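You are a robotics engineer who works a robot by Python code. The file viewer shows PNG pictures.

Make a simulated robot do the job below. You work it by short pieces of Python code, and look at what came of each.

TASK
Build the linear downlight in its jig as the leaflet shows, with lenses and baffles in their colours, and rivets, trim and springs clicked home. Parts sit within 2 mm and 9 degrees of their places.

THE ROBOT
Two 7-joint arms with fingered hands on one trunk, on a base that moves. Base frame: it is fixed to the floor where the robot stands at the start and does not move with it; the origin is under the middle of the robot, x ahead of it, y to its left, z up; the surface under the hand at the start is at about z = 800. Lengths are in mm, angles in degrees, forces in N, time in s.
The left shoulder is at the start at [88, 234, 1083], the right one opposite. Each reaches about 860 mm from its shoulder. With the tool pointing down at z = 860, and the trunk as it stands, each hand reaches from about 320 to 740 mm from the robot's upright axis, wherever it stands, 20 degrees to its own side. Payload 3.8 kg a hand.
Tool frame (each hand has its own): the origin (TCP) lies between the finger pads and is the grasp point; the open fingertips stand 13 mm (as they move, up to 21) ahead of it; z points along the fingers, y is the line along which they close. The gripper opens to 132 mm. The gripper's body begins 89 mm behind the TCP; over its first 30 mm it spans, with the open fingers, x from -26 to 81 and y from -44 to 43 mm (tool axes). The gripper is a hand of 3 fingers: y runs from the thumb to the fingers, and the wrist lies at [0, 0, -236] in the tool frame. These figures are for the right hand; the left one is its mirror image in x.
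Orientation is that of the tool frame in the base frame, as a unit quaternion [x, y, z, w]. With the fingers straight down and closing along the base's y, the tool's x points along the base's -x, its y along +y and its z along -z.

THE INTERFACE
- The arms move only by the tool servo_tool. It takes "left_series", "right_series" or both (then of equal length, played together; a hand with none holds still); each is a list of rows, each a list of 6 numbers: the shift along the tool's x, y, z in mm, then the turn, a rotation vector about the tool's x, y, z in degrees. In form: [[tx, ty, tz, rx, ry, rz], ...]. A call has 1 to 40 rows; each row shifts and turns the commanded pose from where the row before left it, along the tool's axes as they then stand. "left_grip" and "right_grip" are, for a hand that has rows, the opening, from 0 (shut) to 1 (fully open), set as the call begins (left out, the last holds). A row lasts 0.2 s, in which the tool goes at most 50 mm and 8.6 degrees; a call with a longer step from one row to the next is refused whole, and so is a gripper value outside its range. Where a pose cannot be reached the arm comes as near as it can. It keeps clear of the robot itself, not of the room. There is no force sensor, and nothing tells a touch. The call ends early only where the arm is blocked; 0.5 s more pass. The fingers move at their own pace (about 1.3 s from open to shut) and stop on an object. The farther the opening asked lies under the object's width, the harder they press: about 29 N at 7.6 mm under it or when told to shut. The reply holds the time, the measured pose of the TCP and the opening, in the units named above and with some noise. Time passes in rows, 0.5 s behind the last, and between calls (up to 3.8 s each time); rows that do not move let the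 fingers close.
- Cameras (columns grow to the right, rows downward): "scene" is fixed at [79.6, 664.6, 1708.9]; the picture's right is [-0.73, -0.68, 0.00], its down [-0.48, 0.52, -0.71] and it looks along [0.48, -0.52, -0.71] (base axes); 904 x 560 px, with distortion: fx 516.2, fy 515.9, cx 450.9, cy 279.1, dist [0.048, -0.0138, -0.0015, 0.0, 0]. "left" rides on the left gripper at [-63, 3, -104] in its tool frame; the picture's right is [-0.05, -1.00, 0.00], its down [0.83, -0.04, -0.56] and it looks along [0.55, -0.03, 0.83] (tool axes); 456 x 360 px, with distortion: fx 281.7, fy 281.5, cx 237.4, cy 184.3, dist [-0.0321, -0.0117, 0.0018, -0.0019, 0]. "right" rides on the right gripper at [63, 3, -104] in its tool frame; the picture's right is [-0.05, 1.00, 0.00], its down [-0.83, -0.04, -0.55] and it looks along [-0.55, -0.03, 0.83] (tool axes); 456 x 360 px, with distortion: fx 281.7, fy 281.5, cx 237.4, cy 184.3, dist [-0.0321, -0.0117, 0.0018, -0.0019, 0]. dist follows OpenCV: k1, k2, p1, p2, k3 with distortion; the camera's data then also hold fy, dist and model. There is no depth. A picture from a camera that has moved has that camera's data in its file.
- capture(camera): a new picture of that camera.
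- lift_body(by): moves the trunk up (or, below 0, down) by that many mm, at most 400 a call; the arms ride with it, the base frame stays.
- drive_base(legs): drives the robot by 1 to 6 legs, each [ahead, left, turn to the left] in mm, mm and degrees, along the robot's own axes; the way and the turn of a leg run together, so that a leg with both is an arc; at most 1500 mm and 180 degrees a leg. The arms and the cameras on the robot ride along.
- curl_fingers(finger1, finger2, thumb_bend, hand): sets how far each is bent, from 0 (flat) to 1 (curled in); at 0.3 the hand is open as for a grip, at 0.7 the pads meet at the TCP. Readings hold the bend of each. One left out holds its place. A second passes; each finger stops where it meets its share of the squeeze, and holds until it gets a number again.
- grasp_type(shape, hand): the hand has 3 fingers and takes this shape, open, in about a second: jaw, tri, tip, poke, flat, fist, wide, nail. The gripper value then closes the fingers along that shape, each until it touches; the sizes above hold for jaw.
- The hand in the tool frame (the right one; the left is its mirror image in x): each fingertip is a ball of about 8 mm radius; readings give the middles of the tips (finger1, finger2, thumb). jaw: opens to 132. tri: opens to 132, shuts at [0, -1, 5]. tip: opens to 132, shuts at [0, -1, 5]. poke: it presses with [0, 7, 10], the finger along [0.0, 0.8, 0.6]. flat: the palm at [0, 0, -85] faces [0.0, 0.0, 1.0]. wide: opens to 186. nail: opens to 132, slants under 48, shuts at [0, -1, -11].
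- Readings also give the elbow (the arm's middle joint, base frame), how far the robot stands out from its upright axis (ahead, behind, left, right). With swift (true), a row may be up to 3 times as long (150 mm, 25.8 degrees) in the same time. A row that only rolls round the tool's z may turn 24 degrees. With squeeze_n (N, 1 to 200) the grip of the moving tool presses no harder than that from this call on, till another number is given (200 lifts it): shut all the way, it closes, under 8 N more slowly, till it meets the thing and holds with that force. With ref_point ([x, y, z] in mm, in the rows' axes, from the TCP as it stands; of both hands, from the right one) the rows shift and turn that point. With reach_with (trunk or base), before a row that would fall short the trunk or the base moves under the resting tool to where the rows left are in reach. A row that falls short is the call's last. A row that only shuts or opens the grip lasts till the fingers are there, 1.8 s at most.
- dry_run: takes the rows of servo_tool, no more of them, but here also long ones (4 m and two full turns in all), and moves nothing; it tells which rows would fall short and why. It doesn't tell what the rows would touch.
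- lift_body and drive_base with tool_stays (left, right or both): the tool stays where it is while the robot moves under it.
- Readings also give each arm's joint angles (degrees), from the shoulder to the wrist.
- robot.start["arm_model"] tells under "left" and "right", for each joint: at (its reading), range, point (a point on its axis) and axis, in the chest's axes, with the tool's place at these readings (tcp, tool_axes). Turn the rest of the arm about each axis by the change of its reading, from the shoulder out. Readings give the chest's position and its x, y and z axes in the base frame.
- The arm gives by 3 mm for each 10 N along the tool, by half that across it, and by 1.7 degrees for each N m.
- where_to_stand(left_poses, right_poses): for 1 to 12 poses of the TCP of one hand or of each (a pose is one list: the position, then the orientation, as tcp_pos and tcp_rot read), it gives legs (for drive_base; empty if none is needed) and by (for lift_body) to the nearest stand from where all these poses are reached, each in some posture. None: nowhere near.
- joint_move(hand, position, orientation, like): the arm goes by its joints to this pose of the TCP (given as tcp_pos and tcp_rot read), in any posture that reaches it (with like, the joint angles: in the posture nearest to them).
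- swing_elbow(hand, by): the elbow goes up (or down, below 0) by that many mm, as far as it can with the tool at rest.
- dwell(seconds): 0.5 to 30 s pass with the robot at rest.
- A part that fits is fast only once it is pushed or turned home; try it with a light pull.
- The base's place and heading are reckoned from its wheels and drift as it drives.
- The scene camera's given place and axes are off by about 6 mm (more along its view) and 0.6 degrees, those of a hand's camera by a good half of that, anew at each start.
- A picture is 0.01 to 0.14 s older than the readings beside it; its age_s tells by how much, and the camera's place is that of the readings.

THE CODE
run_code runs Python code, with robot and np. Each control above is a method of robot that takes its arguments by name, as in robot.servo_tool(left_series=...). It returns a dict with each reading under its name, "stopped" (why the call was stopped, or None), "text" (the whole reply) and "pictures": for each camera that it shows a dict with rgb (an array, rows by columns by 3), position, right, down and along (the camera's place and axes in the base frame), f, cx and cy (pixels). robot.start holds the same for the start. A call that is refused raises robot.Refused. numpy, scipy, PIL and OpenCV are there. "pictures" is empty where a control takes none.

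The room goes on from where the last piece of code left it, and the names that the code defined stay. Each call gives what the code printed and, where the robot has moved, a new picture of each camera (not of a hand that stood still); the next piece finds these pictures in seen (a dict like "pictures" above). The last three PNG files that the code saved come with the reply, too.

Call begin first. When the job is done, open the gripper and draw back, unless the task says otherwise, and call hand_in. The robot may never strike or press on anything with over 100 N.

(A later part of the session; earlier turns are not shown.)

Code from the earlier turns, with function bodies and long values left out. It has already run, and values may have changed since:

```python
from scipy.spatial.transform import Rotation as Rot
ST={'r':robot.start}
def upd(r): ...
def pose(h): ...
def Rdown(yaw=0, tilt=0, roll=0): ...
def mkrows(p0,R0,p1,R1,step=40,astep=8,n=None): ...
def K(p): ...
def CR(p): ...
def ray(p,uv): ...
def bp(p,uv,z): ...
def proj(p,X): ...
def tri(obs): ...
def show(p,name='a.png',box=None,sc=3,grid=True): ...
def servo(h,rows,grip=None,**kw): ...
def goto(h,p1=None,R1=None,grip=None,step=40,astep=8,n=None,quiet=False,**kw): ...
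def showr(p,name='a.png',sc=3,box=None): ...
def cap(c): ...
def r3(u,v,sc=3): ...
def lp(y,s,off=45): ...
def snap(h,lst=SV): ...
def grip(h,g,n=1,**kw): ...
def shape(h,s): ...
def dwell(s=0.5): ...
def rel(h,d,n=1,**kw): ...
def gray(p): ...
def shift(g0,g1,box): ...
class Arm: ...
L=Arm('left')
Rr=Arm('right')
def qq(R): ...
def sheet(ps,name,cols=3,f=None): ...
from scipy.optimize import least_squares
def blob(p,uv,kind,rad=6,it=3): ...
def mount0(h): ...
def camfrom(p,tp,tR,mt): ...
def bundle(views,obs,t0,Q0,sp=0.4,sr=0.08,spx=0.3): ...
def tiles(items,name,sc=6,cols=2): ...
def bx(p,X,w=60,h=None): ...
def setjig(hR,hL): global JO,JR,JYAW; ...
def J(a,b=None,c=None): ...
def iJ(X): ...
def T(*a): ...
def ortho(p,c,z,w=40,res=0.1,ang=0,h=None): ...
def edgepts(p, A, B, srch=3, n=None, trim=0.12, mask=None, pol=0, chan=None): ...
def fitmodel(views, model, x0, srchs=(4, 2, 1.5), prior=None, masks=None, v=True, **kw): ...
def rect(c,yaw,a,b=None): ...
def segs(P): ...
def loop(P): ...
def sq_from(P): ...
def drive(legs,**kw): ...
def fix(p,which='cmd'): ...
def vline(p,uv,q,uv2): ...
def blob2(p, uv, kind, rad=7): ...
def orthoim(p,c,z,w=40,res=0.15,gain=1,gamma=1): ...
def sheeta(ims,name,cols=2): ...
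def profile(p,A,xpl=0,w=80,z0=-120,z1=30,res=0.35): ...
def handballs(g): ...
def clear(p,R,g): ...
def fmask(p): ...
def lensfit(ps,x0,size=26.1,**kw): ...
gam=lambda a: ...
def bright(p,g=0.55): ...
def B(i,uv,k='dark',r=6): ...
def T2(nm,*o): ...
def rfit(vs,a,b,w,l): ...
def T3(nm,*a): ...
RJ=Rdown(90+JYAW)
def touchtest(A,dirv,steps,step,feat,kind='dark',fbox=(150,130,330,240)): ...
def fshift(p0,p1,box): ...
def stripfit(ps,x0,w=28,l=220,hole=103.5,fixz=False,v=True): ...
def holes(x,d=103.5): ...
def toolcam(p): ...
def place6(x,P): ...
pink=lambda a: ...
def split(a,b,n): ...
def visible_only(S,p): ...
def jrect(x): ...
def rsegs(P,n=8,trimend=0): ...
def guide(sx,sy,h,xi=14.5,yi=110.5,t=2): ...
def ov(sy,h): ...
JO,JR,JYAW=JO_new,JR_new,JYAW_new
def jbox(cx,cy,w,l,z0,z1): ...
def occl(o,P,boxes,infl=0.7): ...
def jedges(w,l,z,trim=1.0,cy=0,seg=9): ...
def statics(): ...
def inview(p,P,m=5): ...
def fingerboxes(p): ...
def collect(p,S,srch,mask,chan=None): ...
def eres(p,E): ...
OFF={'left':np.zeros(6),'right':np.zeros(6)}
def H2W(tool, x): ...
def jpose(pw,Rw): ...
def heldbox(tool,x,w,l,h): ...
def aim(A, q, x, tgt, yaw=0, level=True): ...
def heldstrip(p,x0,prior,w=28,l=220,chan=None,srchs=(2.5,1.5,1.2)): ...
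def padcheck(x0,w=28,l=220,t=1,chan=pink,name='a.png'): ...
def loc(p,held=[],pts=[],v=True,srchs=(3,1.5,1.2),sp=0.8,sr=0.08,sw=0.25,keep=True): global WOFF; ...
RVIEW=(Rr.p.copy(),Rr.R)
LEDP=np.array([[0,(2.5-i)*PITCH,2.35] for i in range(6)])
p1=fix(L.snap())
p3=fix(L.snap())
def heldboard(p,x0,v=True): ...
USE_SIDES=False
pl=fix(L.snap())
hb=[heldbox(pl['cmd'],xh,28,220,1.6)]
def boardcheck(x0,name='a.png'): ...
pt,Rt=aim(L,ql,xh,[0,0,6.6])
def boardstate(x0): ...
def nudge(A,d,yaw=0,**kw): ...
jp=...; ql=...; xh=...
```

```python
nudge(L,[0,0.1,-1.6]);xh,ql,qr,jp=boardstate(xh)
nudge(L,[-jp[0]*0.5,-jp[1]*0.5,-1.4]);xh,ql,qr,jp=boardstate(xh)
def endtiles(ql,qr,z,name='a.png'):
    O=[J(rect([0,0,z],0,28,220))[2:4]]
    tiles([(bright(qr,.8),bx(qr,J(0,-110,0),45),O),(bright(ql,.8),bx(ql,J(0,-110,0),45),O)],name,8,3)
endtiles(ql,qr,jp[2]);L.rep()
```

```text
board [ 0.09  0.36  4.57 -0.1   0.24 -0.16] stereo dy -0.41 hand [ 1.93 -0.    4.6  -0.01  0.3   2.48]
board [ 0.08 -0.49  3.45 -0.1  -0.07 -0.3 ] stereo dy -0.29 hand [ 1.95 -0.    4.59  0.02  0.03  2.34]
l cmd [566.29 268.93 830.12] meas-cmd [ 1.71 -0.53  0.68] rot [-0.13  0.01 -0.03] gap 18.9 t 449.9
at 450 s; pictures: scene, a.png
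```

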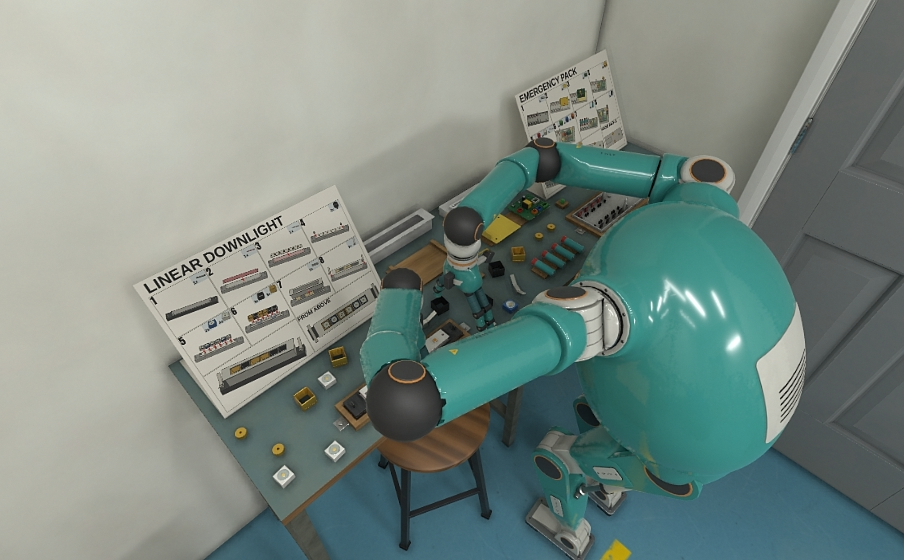

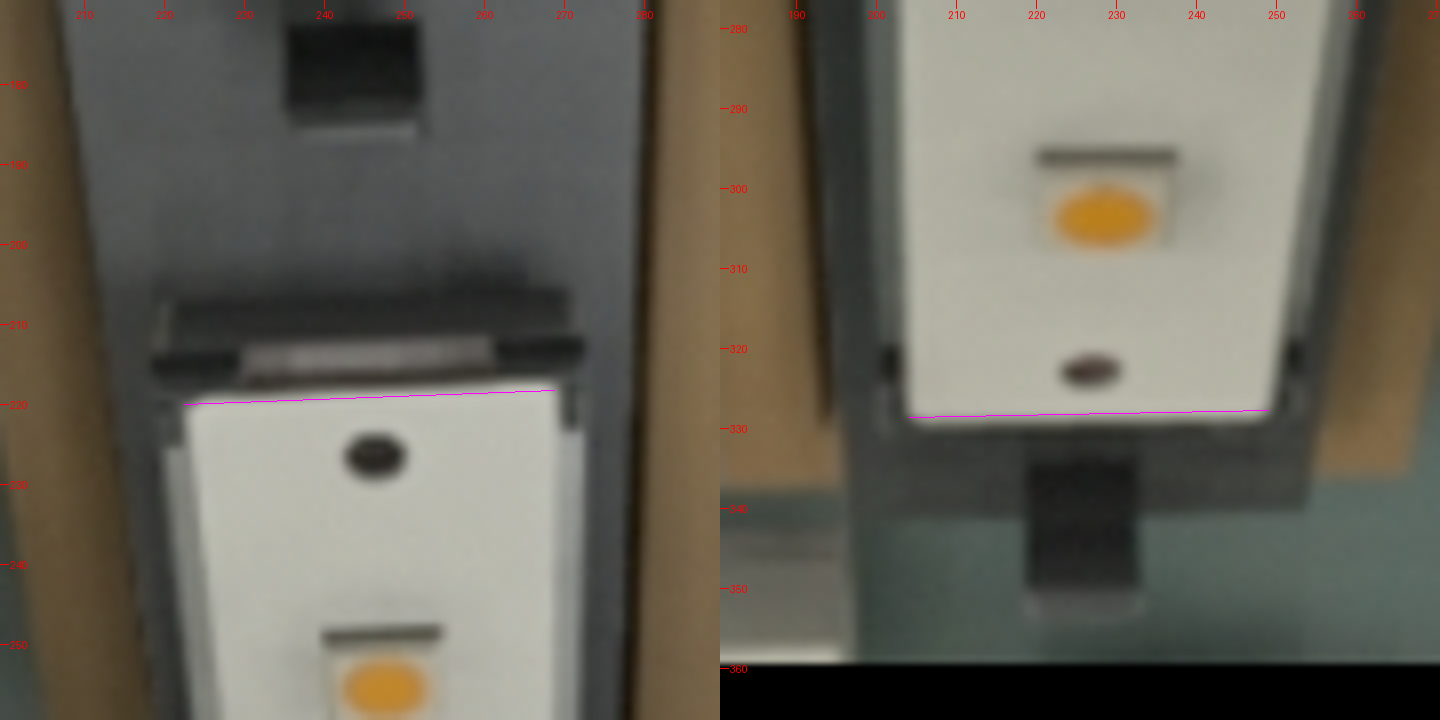

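```python
nudge(L,[0,0.1,-0.6]);xh,ql,qr,jp=boardstate(xh)
L.grip(27,n=3);L.grip(38,n=3);L.by([0,0,8],step=4,learn=False);L.by([0,0,15])
def builtboard(q):
    # board pose in the jig from a registered picture (board at rest)
    ob=[(LEDP[i],blob2(q,proj(q,J(LEDP[i]+[0,0,2.6])),'orange',max(8,1900/np.linalg.norm(J(LEDP[i])-q['position'])))) for i in range(6) if inview(q,J(LEDP[i]),14)[0]]
    s=least_squares(lambda x:(proj(q,J(place6(np.r_[x,0],np.array([o[0] for o in ob]))))-np.array([o[1] for o in ob])).ravel(),[0,0,2.6,0,0])
    print('board at rest',s.x,'rms',np.sqrt(np.mean(s.fun**2)),len(ob));return s.x
BUILT=[jbox(0,0,28,220,0,2.6)]
pr=fix(Rr.snap());L.go(J(0,85,20),RJ);pl=fix(L.snap())
ql=loc(pl);qr=loc(pr);builtboard(ql);builtboard(qr)
tiles([(bright(qr,.8),bx(qr,J(0,-110,0),45),[J(rect([0,0,2.6],0,28,220))[2:4]]),(bright(ql,.8),bx(ql,J(0,105,0),45),[J(rect([0,0,2.6],0,28,220))[0:2]])],'a.png',8,3)
print(iJ(bp(ql,blob2(ql,proj(ql,J(0,103.5,2.6)),'dark',9),JO[2]+2.6)),iJ(bp(qr,blob2(qr,proj(qr,J(0,-103.5,2.6)),'dark',7),JO[2]+2.6)))
```

```text
board [ 0.12 -0.42  3.2  -0.08 -0.09  0.2 ] stereo dy -0.27 hand [ 2.05  0.    4.68  0.03 -0.02  2.84]
gap 26.7 [[-11.9, 21.8, -9.8], [11.4, 20.8, -10.8], [0.3, -23.6, -12.5]]
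gap 35.7 [[-12.6, 27.0, -10.2], [12.2, 26.8, -10.2], [-0.2, -28.4, -10.9]]
l cmd [566.29 269.03 837.52] meas-cmd [ 1.01 -0.23 -0.62] rot [-0.21  0.1  -0.12] gap 35.7 t 454.2
l cmd [566.27 269.02 852.46] meas-cmd [ 0.03 -0.92 -0.16] rot [-0.2   0.1  -0.04] gap 35.7 t 454.9
l cmd [572.54 353.27 851.52] meas-cmd [ 0.26  0.53 -0.52] rot [-0.08 -0.08  0.03] gap 35.7 t 456.5
loc l [-0.02  0.01  0.35  0.11 -0.01 -0.18] wood [-0.62 -0.16 -0.03] sd [0.05 0.05 0.09] n 735 med 0.11
loc r [-0.1  -1.21 -1.16 -0.05  0.02 -0.1 ] wood [-0.56 -0.17 -0.  ] sd [0.1  0.12 0.19] n 554 med 0.1
board at rest [ 0.35 -0.29  2.65  0.03 -0.07] rms 0.012788933654394208 6
board at rest [ 0.28 -0.33  2.89 -0.01  0.34] rms 0.02005689768902205 4
[  0.16 103.1    2.6 ] [   0.27 -103.89    2.6 ]
at 457 s; pictures: scene, left, a.png
```

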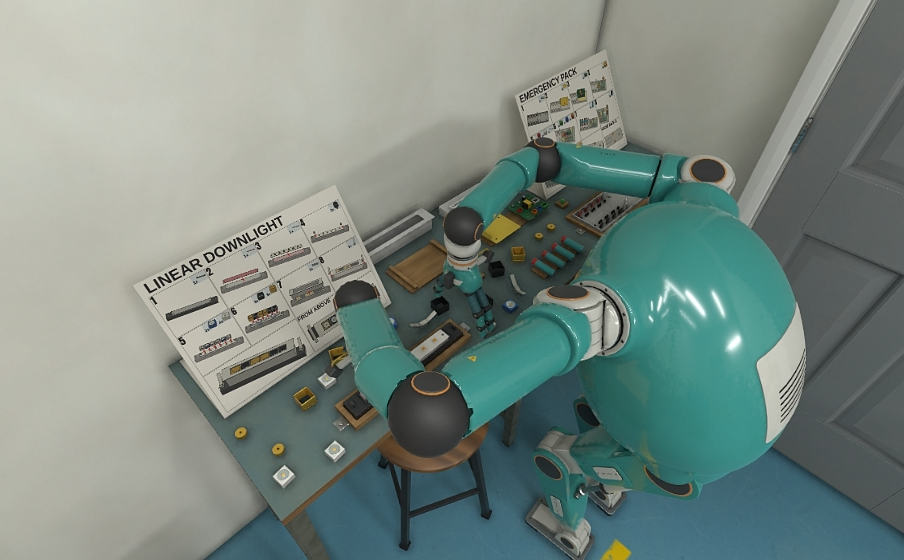

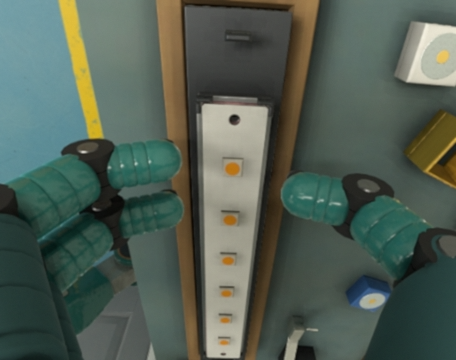

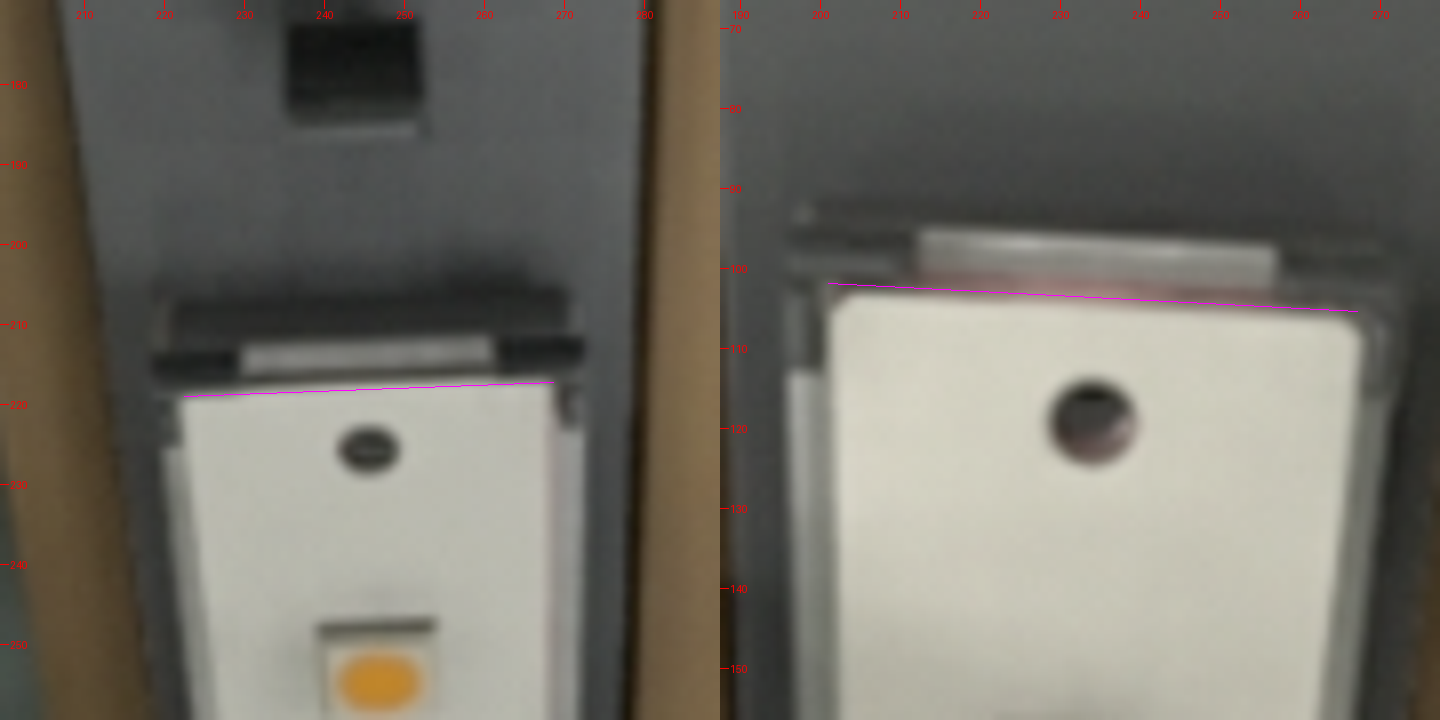

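```python
Rr.go([570,0,910],RJ);Rr.go([600,-300,950],Rdown(60))
L.by([0,0,50],grip=70/132);L.go([640,100,900],RJ)
RV=[]
for p,R in [([645,0,850],Rdown(87.3,30)),([645,-30,845],Rdown(87.3,0)),([645,-60,850],Rdown(87.3,-5)),([650,-20,850],Rdown(-2.7,15))]:
    L.go(p,R,step=25);RV.append(fix(L.snap()))
tiles([(bright(q,0.6),bx(q,[644,-18,815],70)) for q in RV],'a.png',5)
```

```text
r cmd [570.14  -0.02 909.98] meas-cmd [ 3.06  0.52 -0.18] rot [ 0.01  0.16 -0.12] gap 131.3 t 458.1
r cmd [ 600.   -299.99  949.99] meas-cmd [-0.   -0.01 -0.89] rot [0.24 0.27 0.26] gap 131.3 t 460.2
l cmd [572.58 353.31 901.56] meas-cmd [0.62 1.19 0.84] rot [-0.   -0.16  0.03] gap 75.7 t 461.1
l cmd [640.04  99.99 899.98] meas-cmd [ 0.76 -0.09 -0.28] rot [-0.   -0.16  0.1 ] gap 69.6 t 463.1
l cmd [644.99   0.05 850.02] meas-cmd [0.11 0.55 0.08] rot [ 0.08  0.14 -0.19] gap 69.6 t 464.6
l cmd [644.98 -29.98 844.96] meas-cmd [ 0.82 -0.72  0.74] rot [ 0.32 -0.01 -0.22] gap 69.6 t 466.3
l cmd [645.02 -60.02 850.02] meas-cmd [ 0.98 -0.68 -0.02] rot [ 0.1  -0.13  0.01] gap 69.6 t 467.6
l cmd [650.03 -20.06 850.01] meas-cmd [ 1.17 -1.64  0.69] rot [0.02 0.16 0.15] gap 69.6 t 470.9
at 471 s; pictures: scene, right, left, a.png
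```

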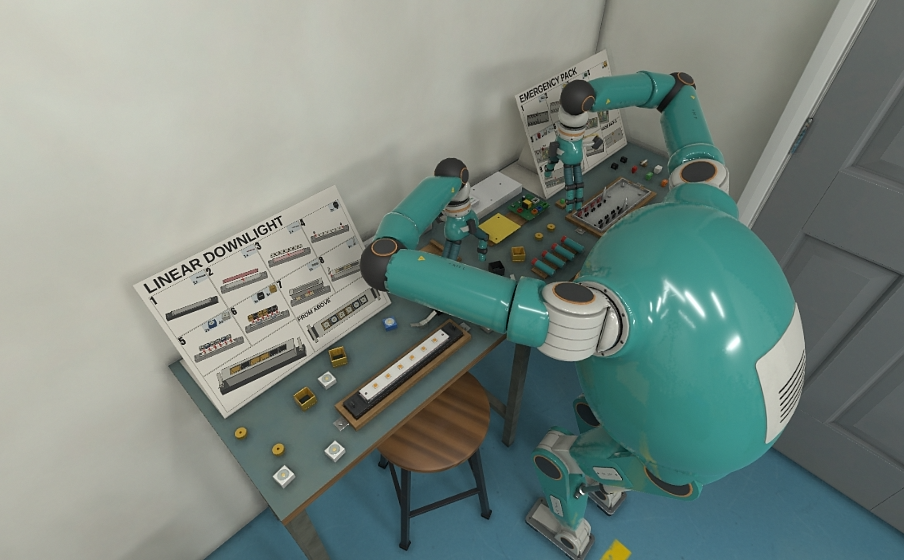

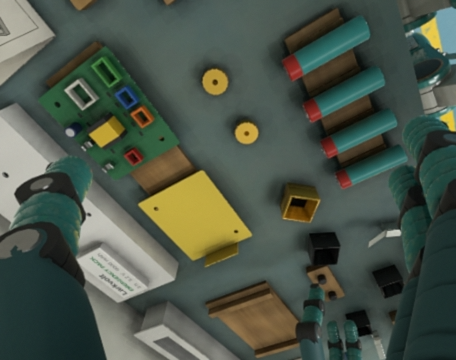

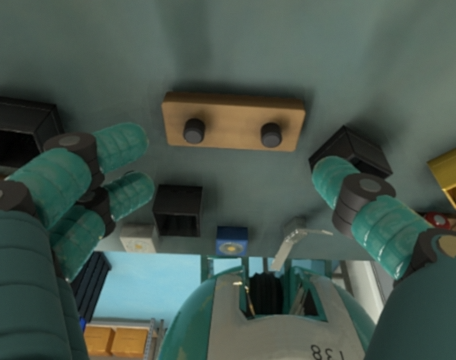

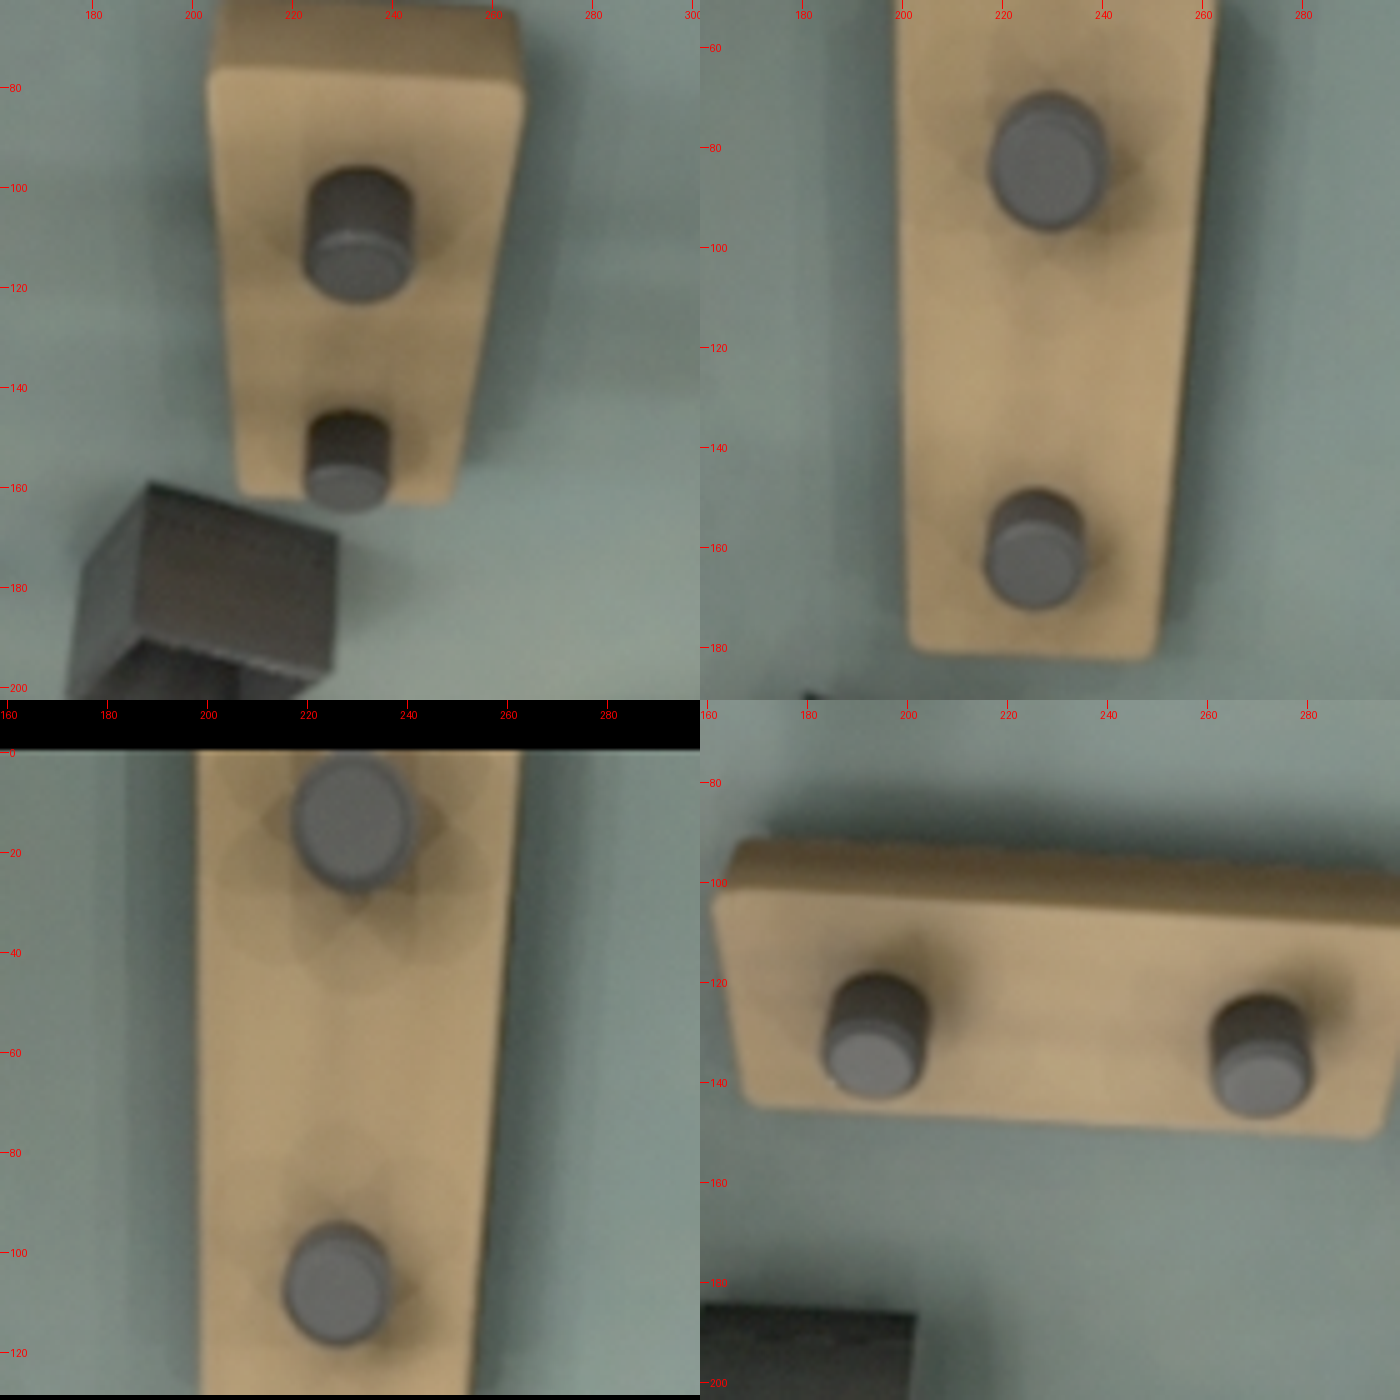

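```python
def cylsegs(p,c,z0,z1,r,n=6,ax=None,parts='btl',r1=None):
    o=p['position'];a0=np.arctan2(o[1]-c[1],o[0]-c[0]);S=[];r1=r1 or r
    pt=lambda a,z,r:np.array([c[0]+r*np.cos(a),c[1]+r*np.sin(a),z])
    k=1/np.cos(np.pi/n/2)**0.67
    if 'b' in parts:S+=[(pt(a0-np.pi/2+np.pi*i/n,z0,r*k),pt(a0-np.pi/2+np.pi*(i+1)/n,z0,r*k)) for i in range(n)]
    if 't' in parts:S+=[(pt(a0+np.pi/2+np.pi*i/n,z1,r1*k),pt(a0+np.pi/2+np.pi*(i+1)/n,z1,r1*k)) for i in range(n)]
    if 'l' in parts:S+=[(pt(a0+s*np.pi/2,z0,r),pt(a0+s*np.pi/2,z1,r)) for s in(1,-1)]
    return S
xh_=fitmodel(RV,lambda x,p:rsegs(rect(x[:3],x[3],x[4],x[5]),n=2,trimend=3),[644.5,-20,811,-2.7,28,70],masks=[fmask(p) for p in RV],srchs=(4,2,1.5))
r1=fitmodel(RV,lambda x,p:cylsegs(p,x[:2],x[2],x[3],x[4],4),[645,-0.3,811,819,5.1],srchs=(4,2,1.5))
r2=fitmodel(RV,lambda x,p:cylsegs(p,x[:2],x[2],x[3],x[4],4),[643.3,-39,811,819,5.1],srchs=(4,2,1.5))
for q in RV:
    for r in (r1,r2): fitmodel([q],lambda x,p:cylsegs(p,x[:2],r[2],r[2]+x[2],x[3],4),[r[0],r[1],8,5.1],srchs=(3,1.5),prior=[5,5,3,3])
```

```text
fit [642.93 -19.96 808.56  -2.79  28.32  72.22] n 493 med|r| 0.17
fit [644.01   0.19 810.93 816.55   5.65] n 112 med|r| 0.37
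fit [642.18 -39.9  810.41 816.73   5.59] n 120 med|r| 0.29
fit [644.72   0.45   7.85   5.23] n 44 med|r| 0.17
fit [642.94 -40.11   8.03   5.24] n 38 med|r| 0.16
fit [643.78   0.3    7.19   5.45] n 43 med|r| 0.17
fit [642.02 -39.74   7.64   5.38] n 38 med|r| 0.16
fit [643.88   0.16   4.94   5.51] n 32 med|r| 0.18
fit [642.14 -39.71   7.33   5.5 ] n 42 med|r| 0.19
fit [645.6    0.1    7.62   5.33] n 40 med|r| 0.15
fit [643.24 -39.55   7.56   5.38] n 40 med|r| 0.15
at 471 s; pictures: none, as the robot has not moved
```

```python
RJ=Rdown(90+JYAW)
L.go([644,-20,870],RJ);L.grip(17,n=3);L.go([646.5,0,835],RJ,step=15)
def rivfit(p,x0,zb=810,v=True):
    x=fitmodel([p],lambda x,p:cylsegs(p,x[:2],zb,zb+7.7,5.35,4),x0[:2],srchs=(4,2,1.5),masks=[fmask(p)],v=v);return x
p=fix(L.snap());c=rivfit(p,[644,0.2])
tg=np.r_[c,812]-RJ.apply([0,2.7,0])
L.go(tg+[0,0,8],RJ,step=8);L.go(tg,RJ,step=4);p=fix(L.snap());c=rivfit(p,c)
def feel(A,z_end,step=1.0,d=None):
    out=[]
    while A.p[2]>z_end+1e-6:
        A.go(A.p+[0,0,-step],learn=False,q=True);dwell(0.5);m=pose(A.h)[0];out.append(m[2]-A.p[2]);print(round(A.p[2],1),'meas z',m[2],'diff',round(out[-1],1))
        if len(out)>2 and abs(m[2]-last)<0.25 and out[-1]>1.0:break
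        last=m[2]
feel(L,804.5)
p1=fix(L.snap());tiles([(bright(q,.7),(150,110,330,260)) for q in(p,p1)],'a.png',5)
```

```text
l cmd [644.05 -20.02 870.01] meas-cmd [1.45 0.02 0.49] rot [-0.08  0.08  0.02] gap 69.6 t 474.1
gap 17.7 [[-12.7, 17.4, -10.6], [12.1, 15.1, -11.9], [0.0, -18.3, -12.0]]
l cmd [646.53  -0.01 834.97] meas-cmd [ 0.47 -0.19 -1.17] rot [-0.16  0.16  0.02] gap 17.2 t 477.0
fit [645.17   0.45] n 38 med|r| 0.22
l cmd [647.87   0.33 820.02] meas-cmd [ 0.73  0.37 -0.32] rot [-0.08  0.08  0.02] gap 17.2 t 478.4
l cmd [647.91   0.26 811.99] meas-cmd [ 0.69 -0.46 -0.59] rot [-0.08  0.08  0.02] gap 17.2 t 479.3
fit [644.24   0.13] n 44 med|r| 0.31
811.0 meas z 810.7 diff -0.3
810.0 meas z 809.1 diff -0.9
809.0 meas z 809.3 diff 0.3
808.0 meas z 806.9 diff -1.1
807.0 meas z 806.8 diff -0.2
806.0 meas z 806.4 diff 0.4
805.0 meas z 807.0 diff 2.0
804.0 meas z 805.7 diff 1.7
at 488 s; pictures: scene, left, a.png
```

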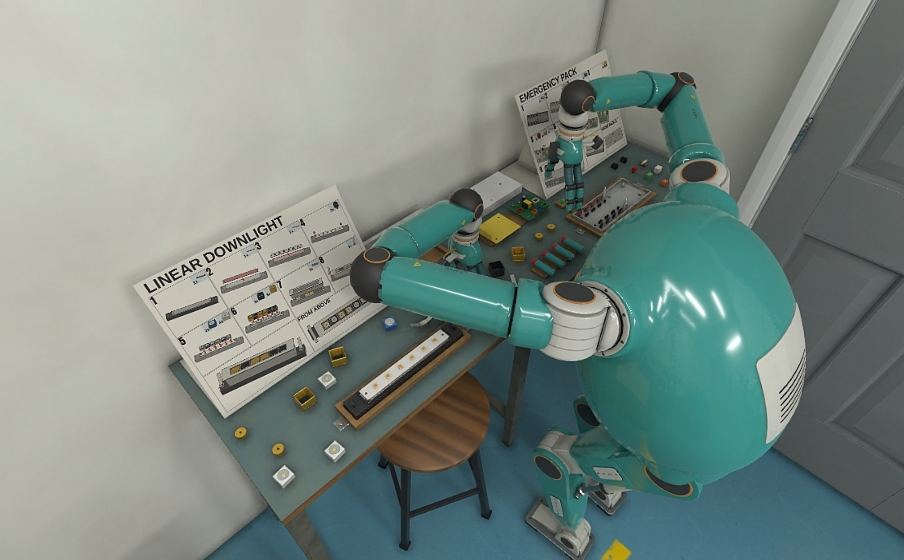

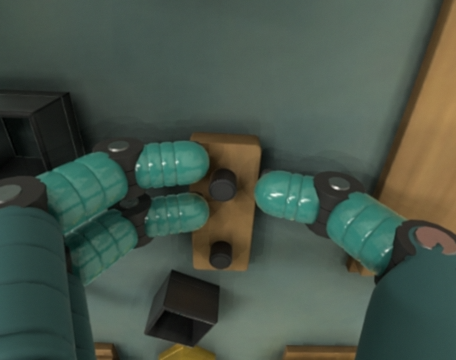

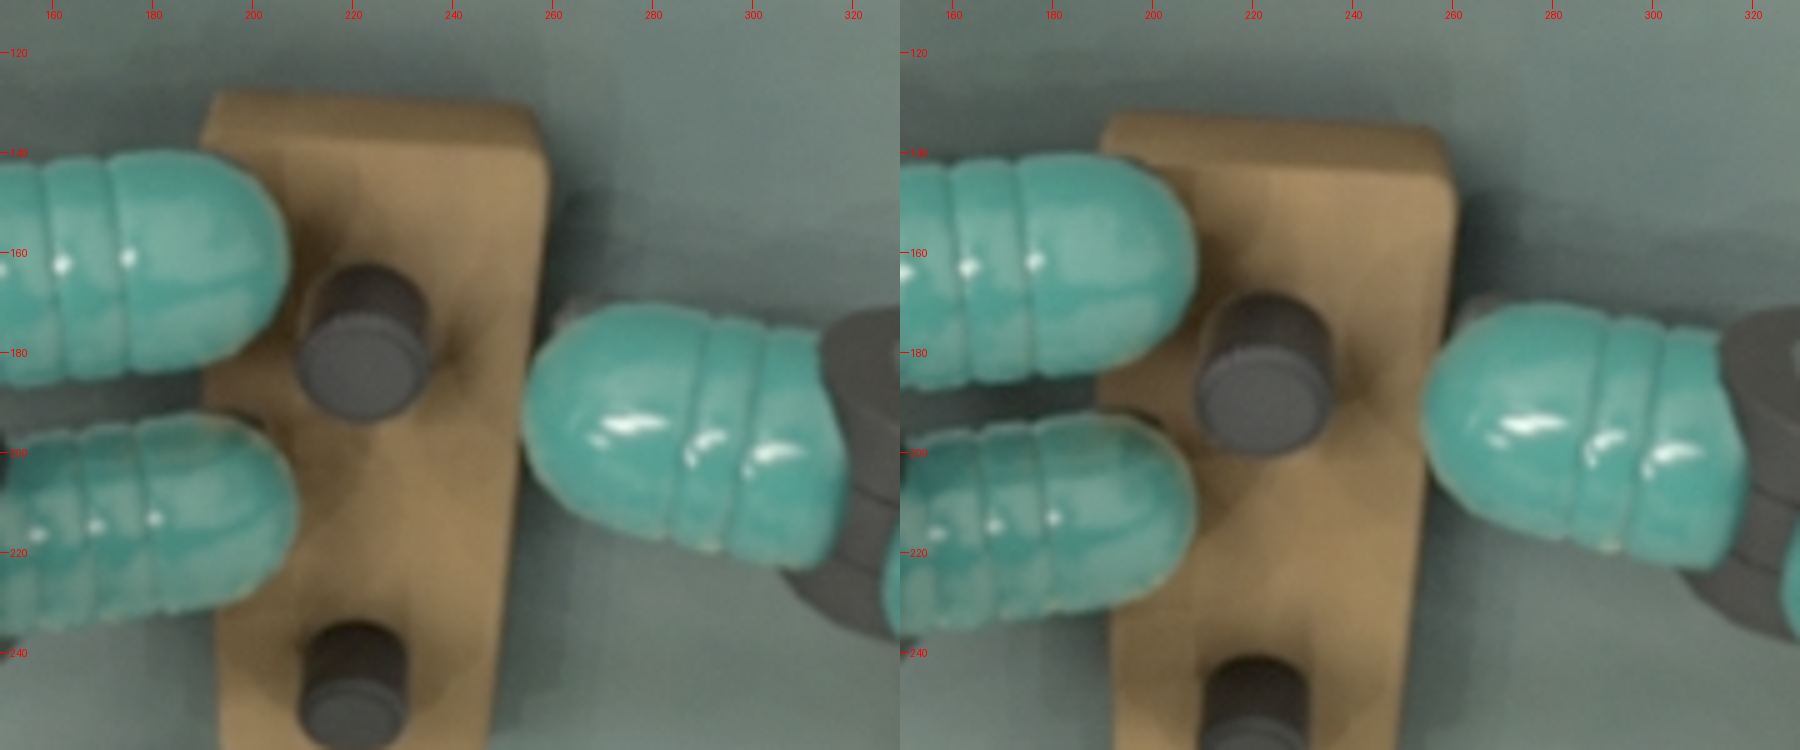

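```python
L.by([0,0,4],learn=False,step=2);p=fix(L.snap());c=rivfit(p,c,809)
tg=np.r_[c,806.2]-RJ.apply([0,2.3,0]);L.go(tg+[0,0,1.8],RJ,learn=False);L.go(tg,RJ,learn=False);p1=fix(L.snap());c1=rivfit(p1,c,809);print(RJ.inv().apply(np.r_[c1,809]-L.p))
L.grip(0,n=6,squeeze_n=3);p2=fix(L.snap());print(ST['r']['left_finger_gap'],p2['tips']);dwell(1.5);p3=fix(L.snap());print(ST['r']['left_finger_gap'],p3['tips'])
tiles([(bright(q,.7),(170,130,300,250)) for q in(p1,p2,p3)],'a.png',5,3)
```

```text
l cmd [647.91   0.26 807.99] meas-cmd [ 1.89 -1.46  0.81] rot [0.   0.16 0.02] gap 15.8 t 488.9
fit [644.29  -0.13] n 38 med|r| 0.51
l cmd [646.59  -0.24 808.  ] meas-cmd [ 2.31 -1.06 -1.1 ] rot [-0.08  0.08  0.03] gap 17.9 t 490.1
l cmd [646.59  -0.24 806.2 ] meas-cmd [ 0.41 -1.56 -0.2 ] rot [-0.08  0.08  0.03] gap 17.7 t 490.5
fit [644.44   0.57] n 42 med|r| 0.38
[-0.7   2.18 -2.8 ]
gap 3.7 [[-12.2, 6.0, -11.2], [12.1, 7.0, -11.1], [0.0, -15.7, -11.1]]
3.6 [[-12.2, 6.0, -11.2], [11.9, 5.7, -11.1], [0.0, -15.7, -11.1]]
3.6 [[-12.2, 6.0, -11.2], [11.9, 5.7, -11.1], [0.0, -15.7, -11.1]]
at 495 s; pictures: scene, left, a.png
```

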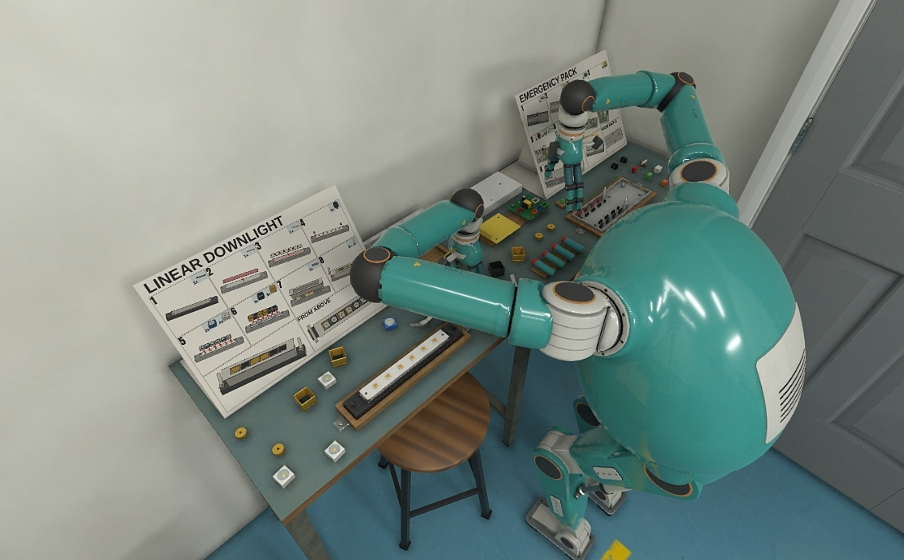

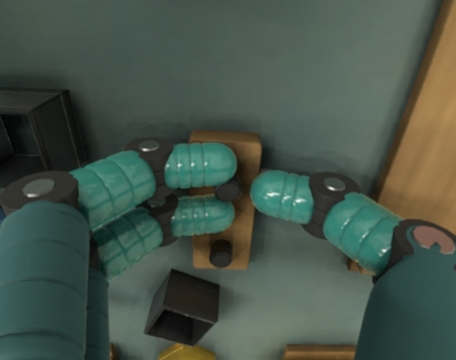

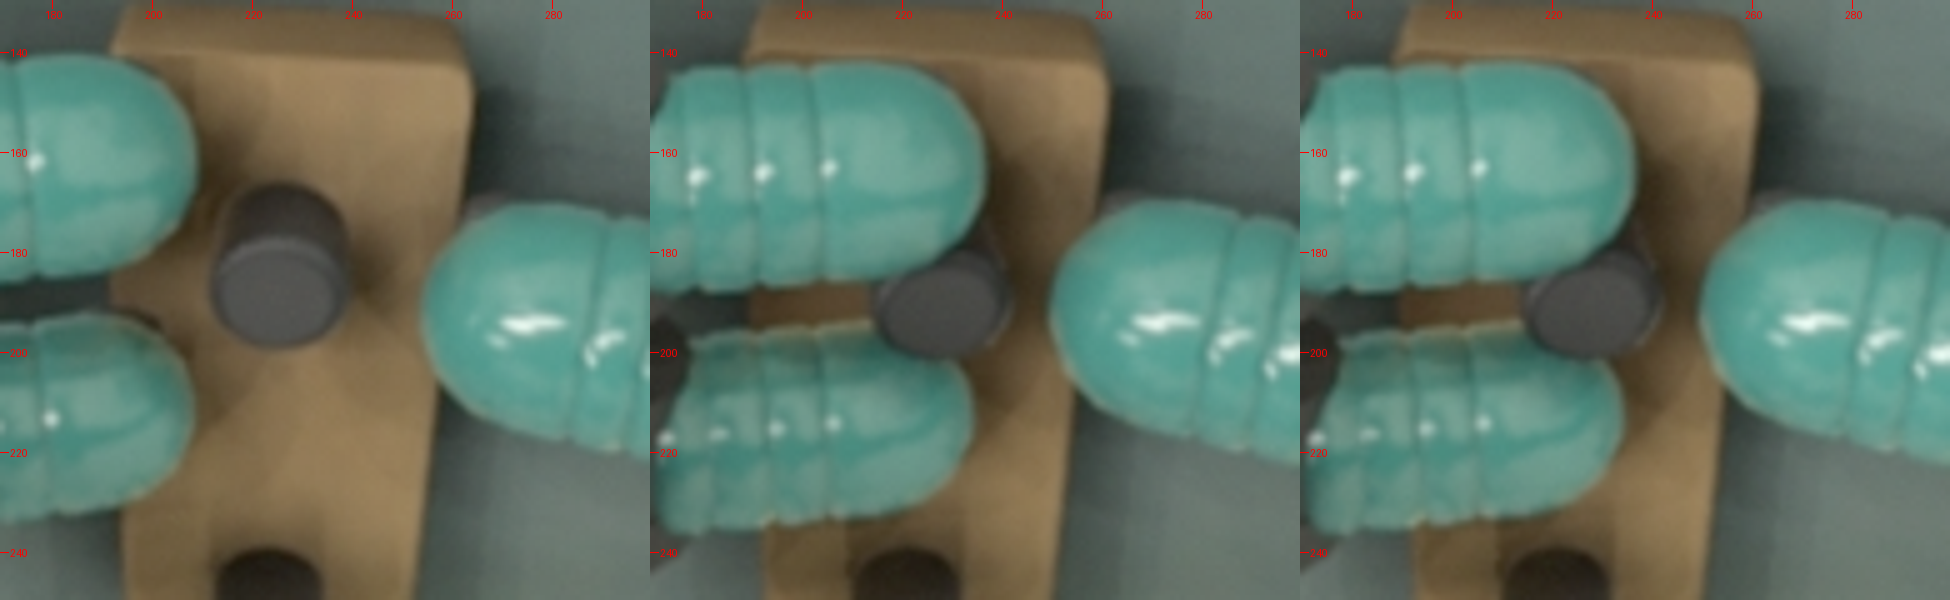

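```python
L.grip(17,n=3);L.by([0,0,12],step=4,learn=False);L.grip(10,n=3)
p=fix(L.snap());c=rivfit(p,[644.4,0.3],809)
tg=np.r_[c,806.3]-RJ.apply([0,1.8,0]);L.go(tg+[0,0,4],RJ,step=4,learn=False);L.go(tg,RJ,step=2,learn=False);p1=fix(L.snap());c1=rivfit(p1,c,809);print(RJ.inv().apply(np.r_[c1,809]-L.p),p1['tips'])
tiles([(bright(q,.7),(170,130,300,250)) for q in(p,p1)],'a.png',5,3)
```

```text
gap 19.2 [[-12.4, 18.2, -10.5], [11.8, 17.9, -10.9], [-0.1, -18.6, -12.1]]
l cmd [646.59  -0.24 818.2 ] meas-cmd [-0.49 -1.36  0.5 ] rot [0.   0.   0.11] gap 17.2 t 497.6
gap 10.3 [[-12.1, 13.9, -10.3], [12.3, 12.7, -9.4], [0.5, -13.7, -11.6]]
fit [645.16  -0.4 ] n 30 med|r| 0.34
l cmd [646.96  -0.49 810.3 ] meas-cmd [ 1.24 -0.11 -0.7 ] rot [-0.   -0.    0.11] gap 10.2 t 500.0
l cmd [646.96  -0.49 806.3 ] meas-cmd [ 0.54 -1.31  1.4 ] rot [ 0.   -0.    0.11] gap 10.2 t 500.9
fit [644.96  -0.27] n 31 med|r| 0.38
[-0.12  2.01 -2.7 ] [[-11.8, 13.0, -11.6], [12.4, 13.0, -11.8], [0.5, -13.7, -11.6]]
at 501 s; pictures: scene, left, a.png
```

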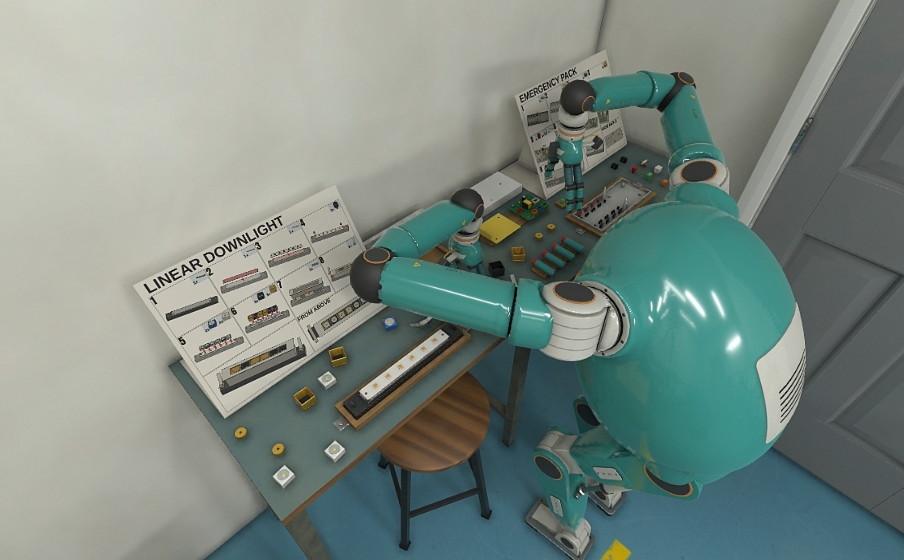

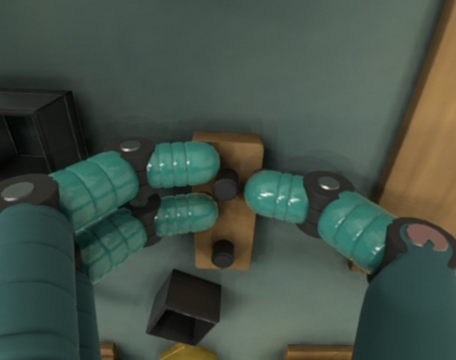

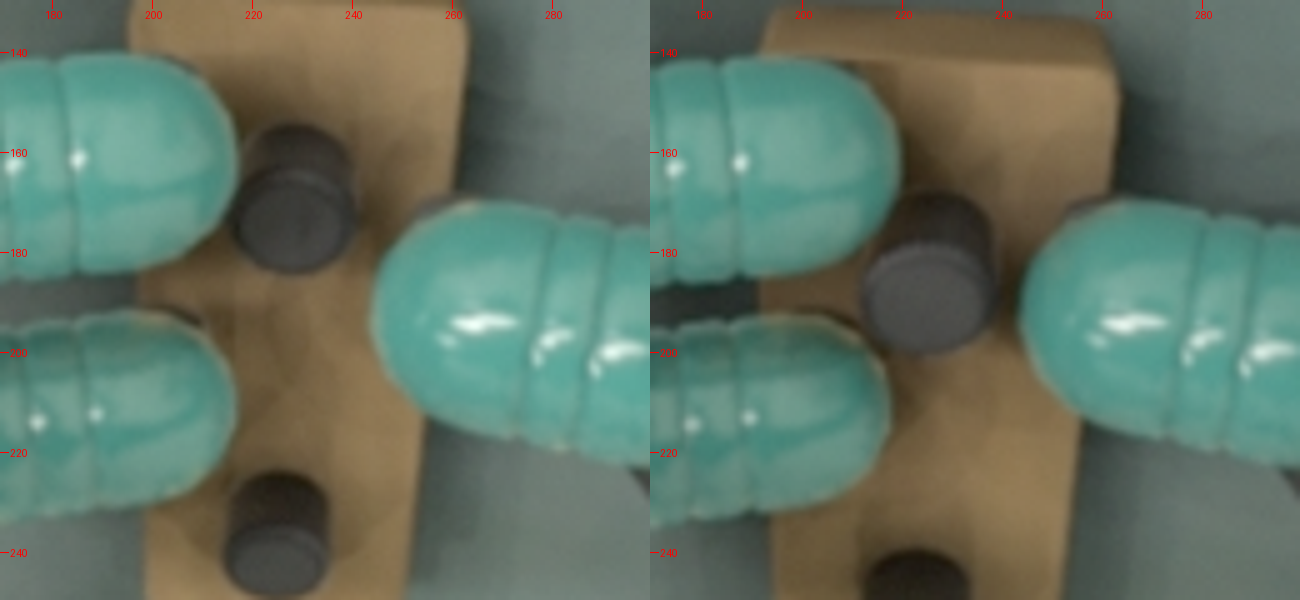

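```python
L.grip(0,n=6,squeeze_n=3);p2=fix(L.snap(1));print(ST['r']['left_finger_gap'],p2['tips'])
L.by([0,0,4],step=2,learn=False);p3=fix(L.snap());print(ST['r']['left_finger_gap'],p3['tips'])
tiles([(bright(q,.7),(170,130,300,250)) for q in(p2,p3)],'a.png',6,3)
```

```text
gap 0.8 [[-11.6, 6.6, -10.7], [11.9, 6.6, -10.9], [0.3, -10.4, -12.5]]
0.8 [[-11.6, 6.6, -10.7], [11.9, 6.6, -10.9], [0.3, -10.4, -12.5]]
l cmd [646.96  -0.49 810.3 ] meas-cmd [ 0.24 -0.91  0.4 ] rot [ 0.   -0.    0.11] gap 0.3 t 504.4
0.3 [[-11.6, 6.6, -10.7], [11.9, 6.6, -10.9], [0.3, -10.4, -12.5]]
at 505 s; pictures: scene, left, a.png
```

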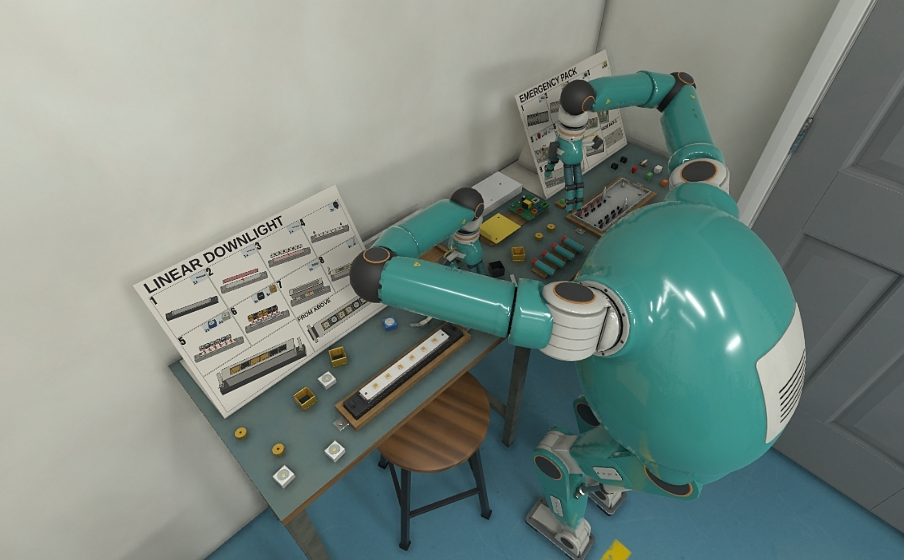

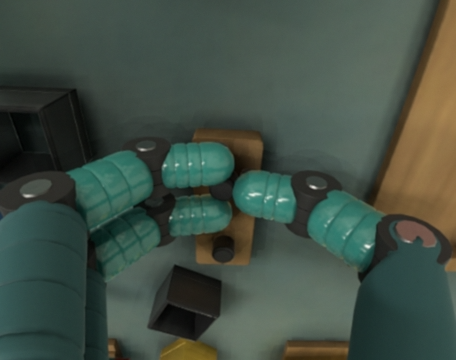

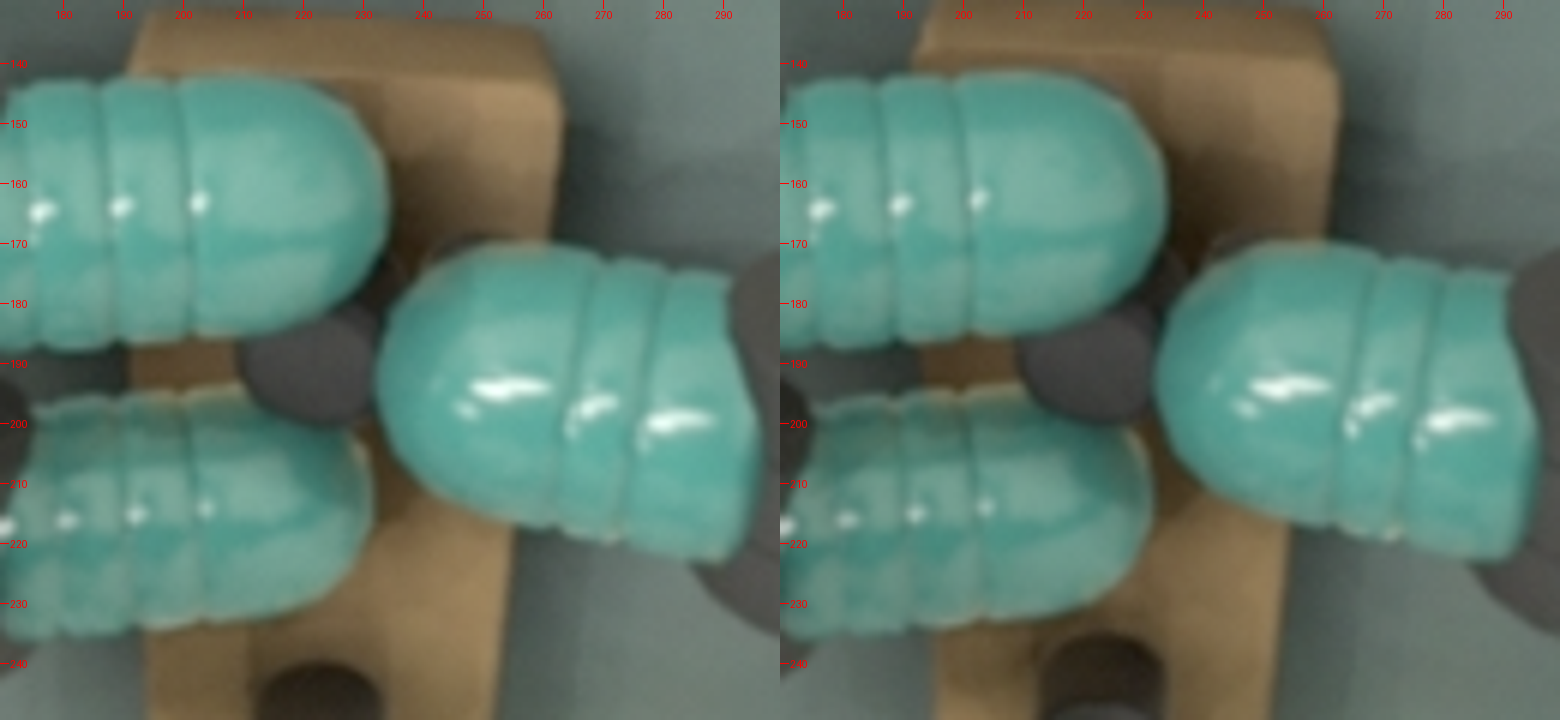

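```python
L.by([0,0,12],step=3,learn=False);L.by([0,0,60],step=12);p4=fix(L.snap())
Rv=Rdown(87.3,-52)
print(Rr.dry([645,-120,900],Rv),Rr.dry([645,-65,880],Rv))
Rr.go([630,-220,930],Rv);Rr.go([645,-75,882],Rv,step=25);print(ST['r']['right_elbow'],ST['r']['right_joint angles'])
s1=fix(Rr.snap());a1=fix(L.snap(0))
tiles([(bright(p4,.7),(170,130,300,250)),(bright(s1,.7),bx(s1,L.p,60))],'a.png',6,3)
```

```text
l cmd [646.96  -0.49 822.3 ] meas-cmd [ 1.64 -0.31 -0.6 ] rot [ 0.   -0.    0.11] gap 0.3 t 506.2
l cmd [647.    -0.52 882.32] meas-cmd [ 0.7  -0.98  0.98] rot [-0.   -0.    0.11] gap 0.3 t 507.5
every row is in reach every row is in reach
r cmd [ 629.99 -220.02  930.04] meas-cmd [-0.39  0.02  1.16] rot [ 0.05  0.19 -0.27] gap 131.3 t 510.1
r cmd [645.   -75.04 881.95] meas-cmd [-0.1  -0.86 -0.75] rot [ 0.04  0.18 -0.27] gap 131.3 t 511.9
[537.1, -542.6, 1021.1] [84.6, 66.0, -57.9, 123.9, -85.2, 41.5, 72.7]
at 512 s; pictures: scene, right, left, a.png
```

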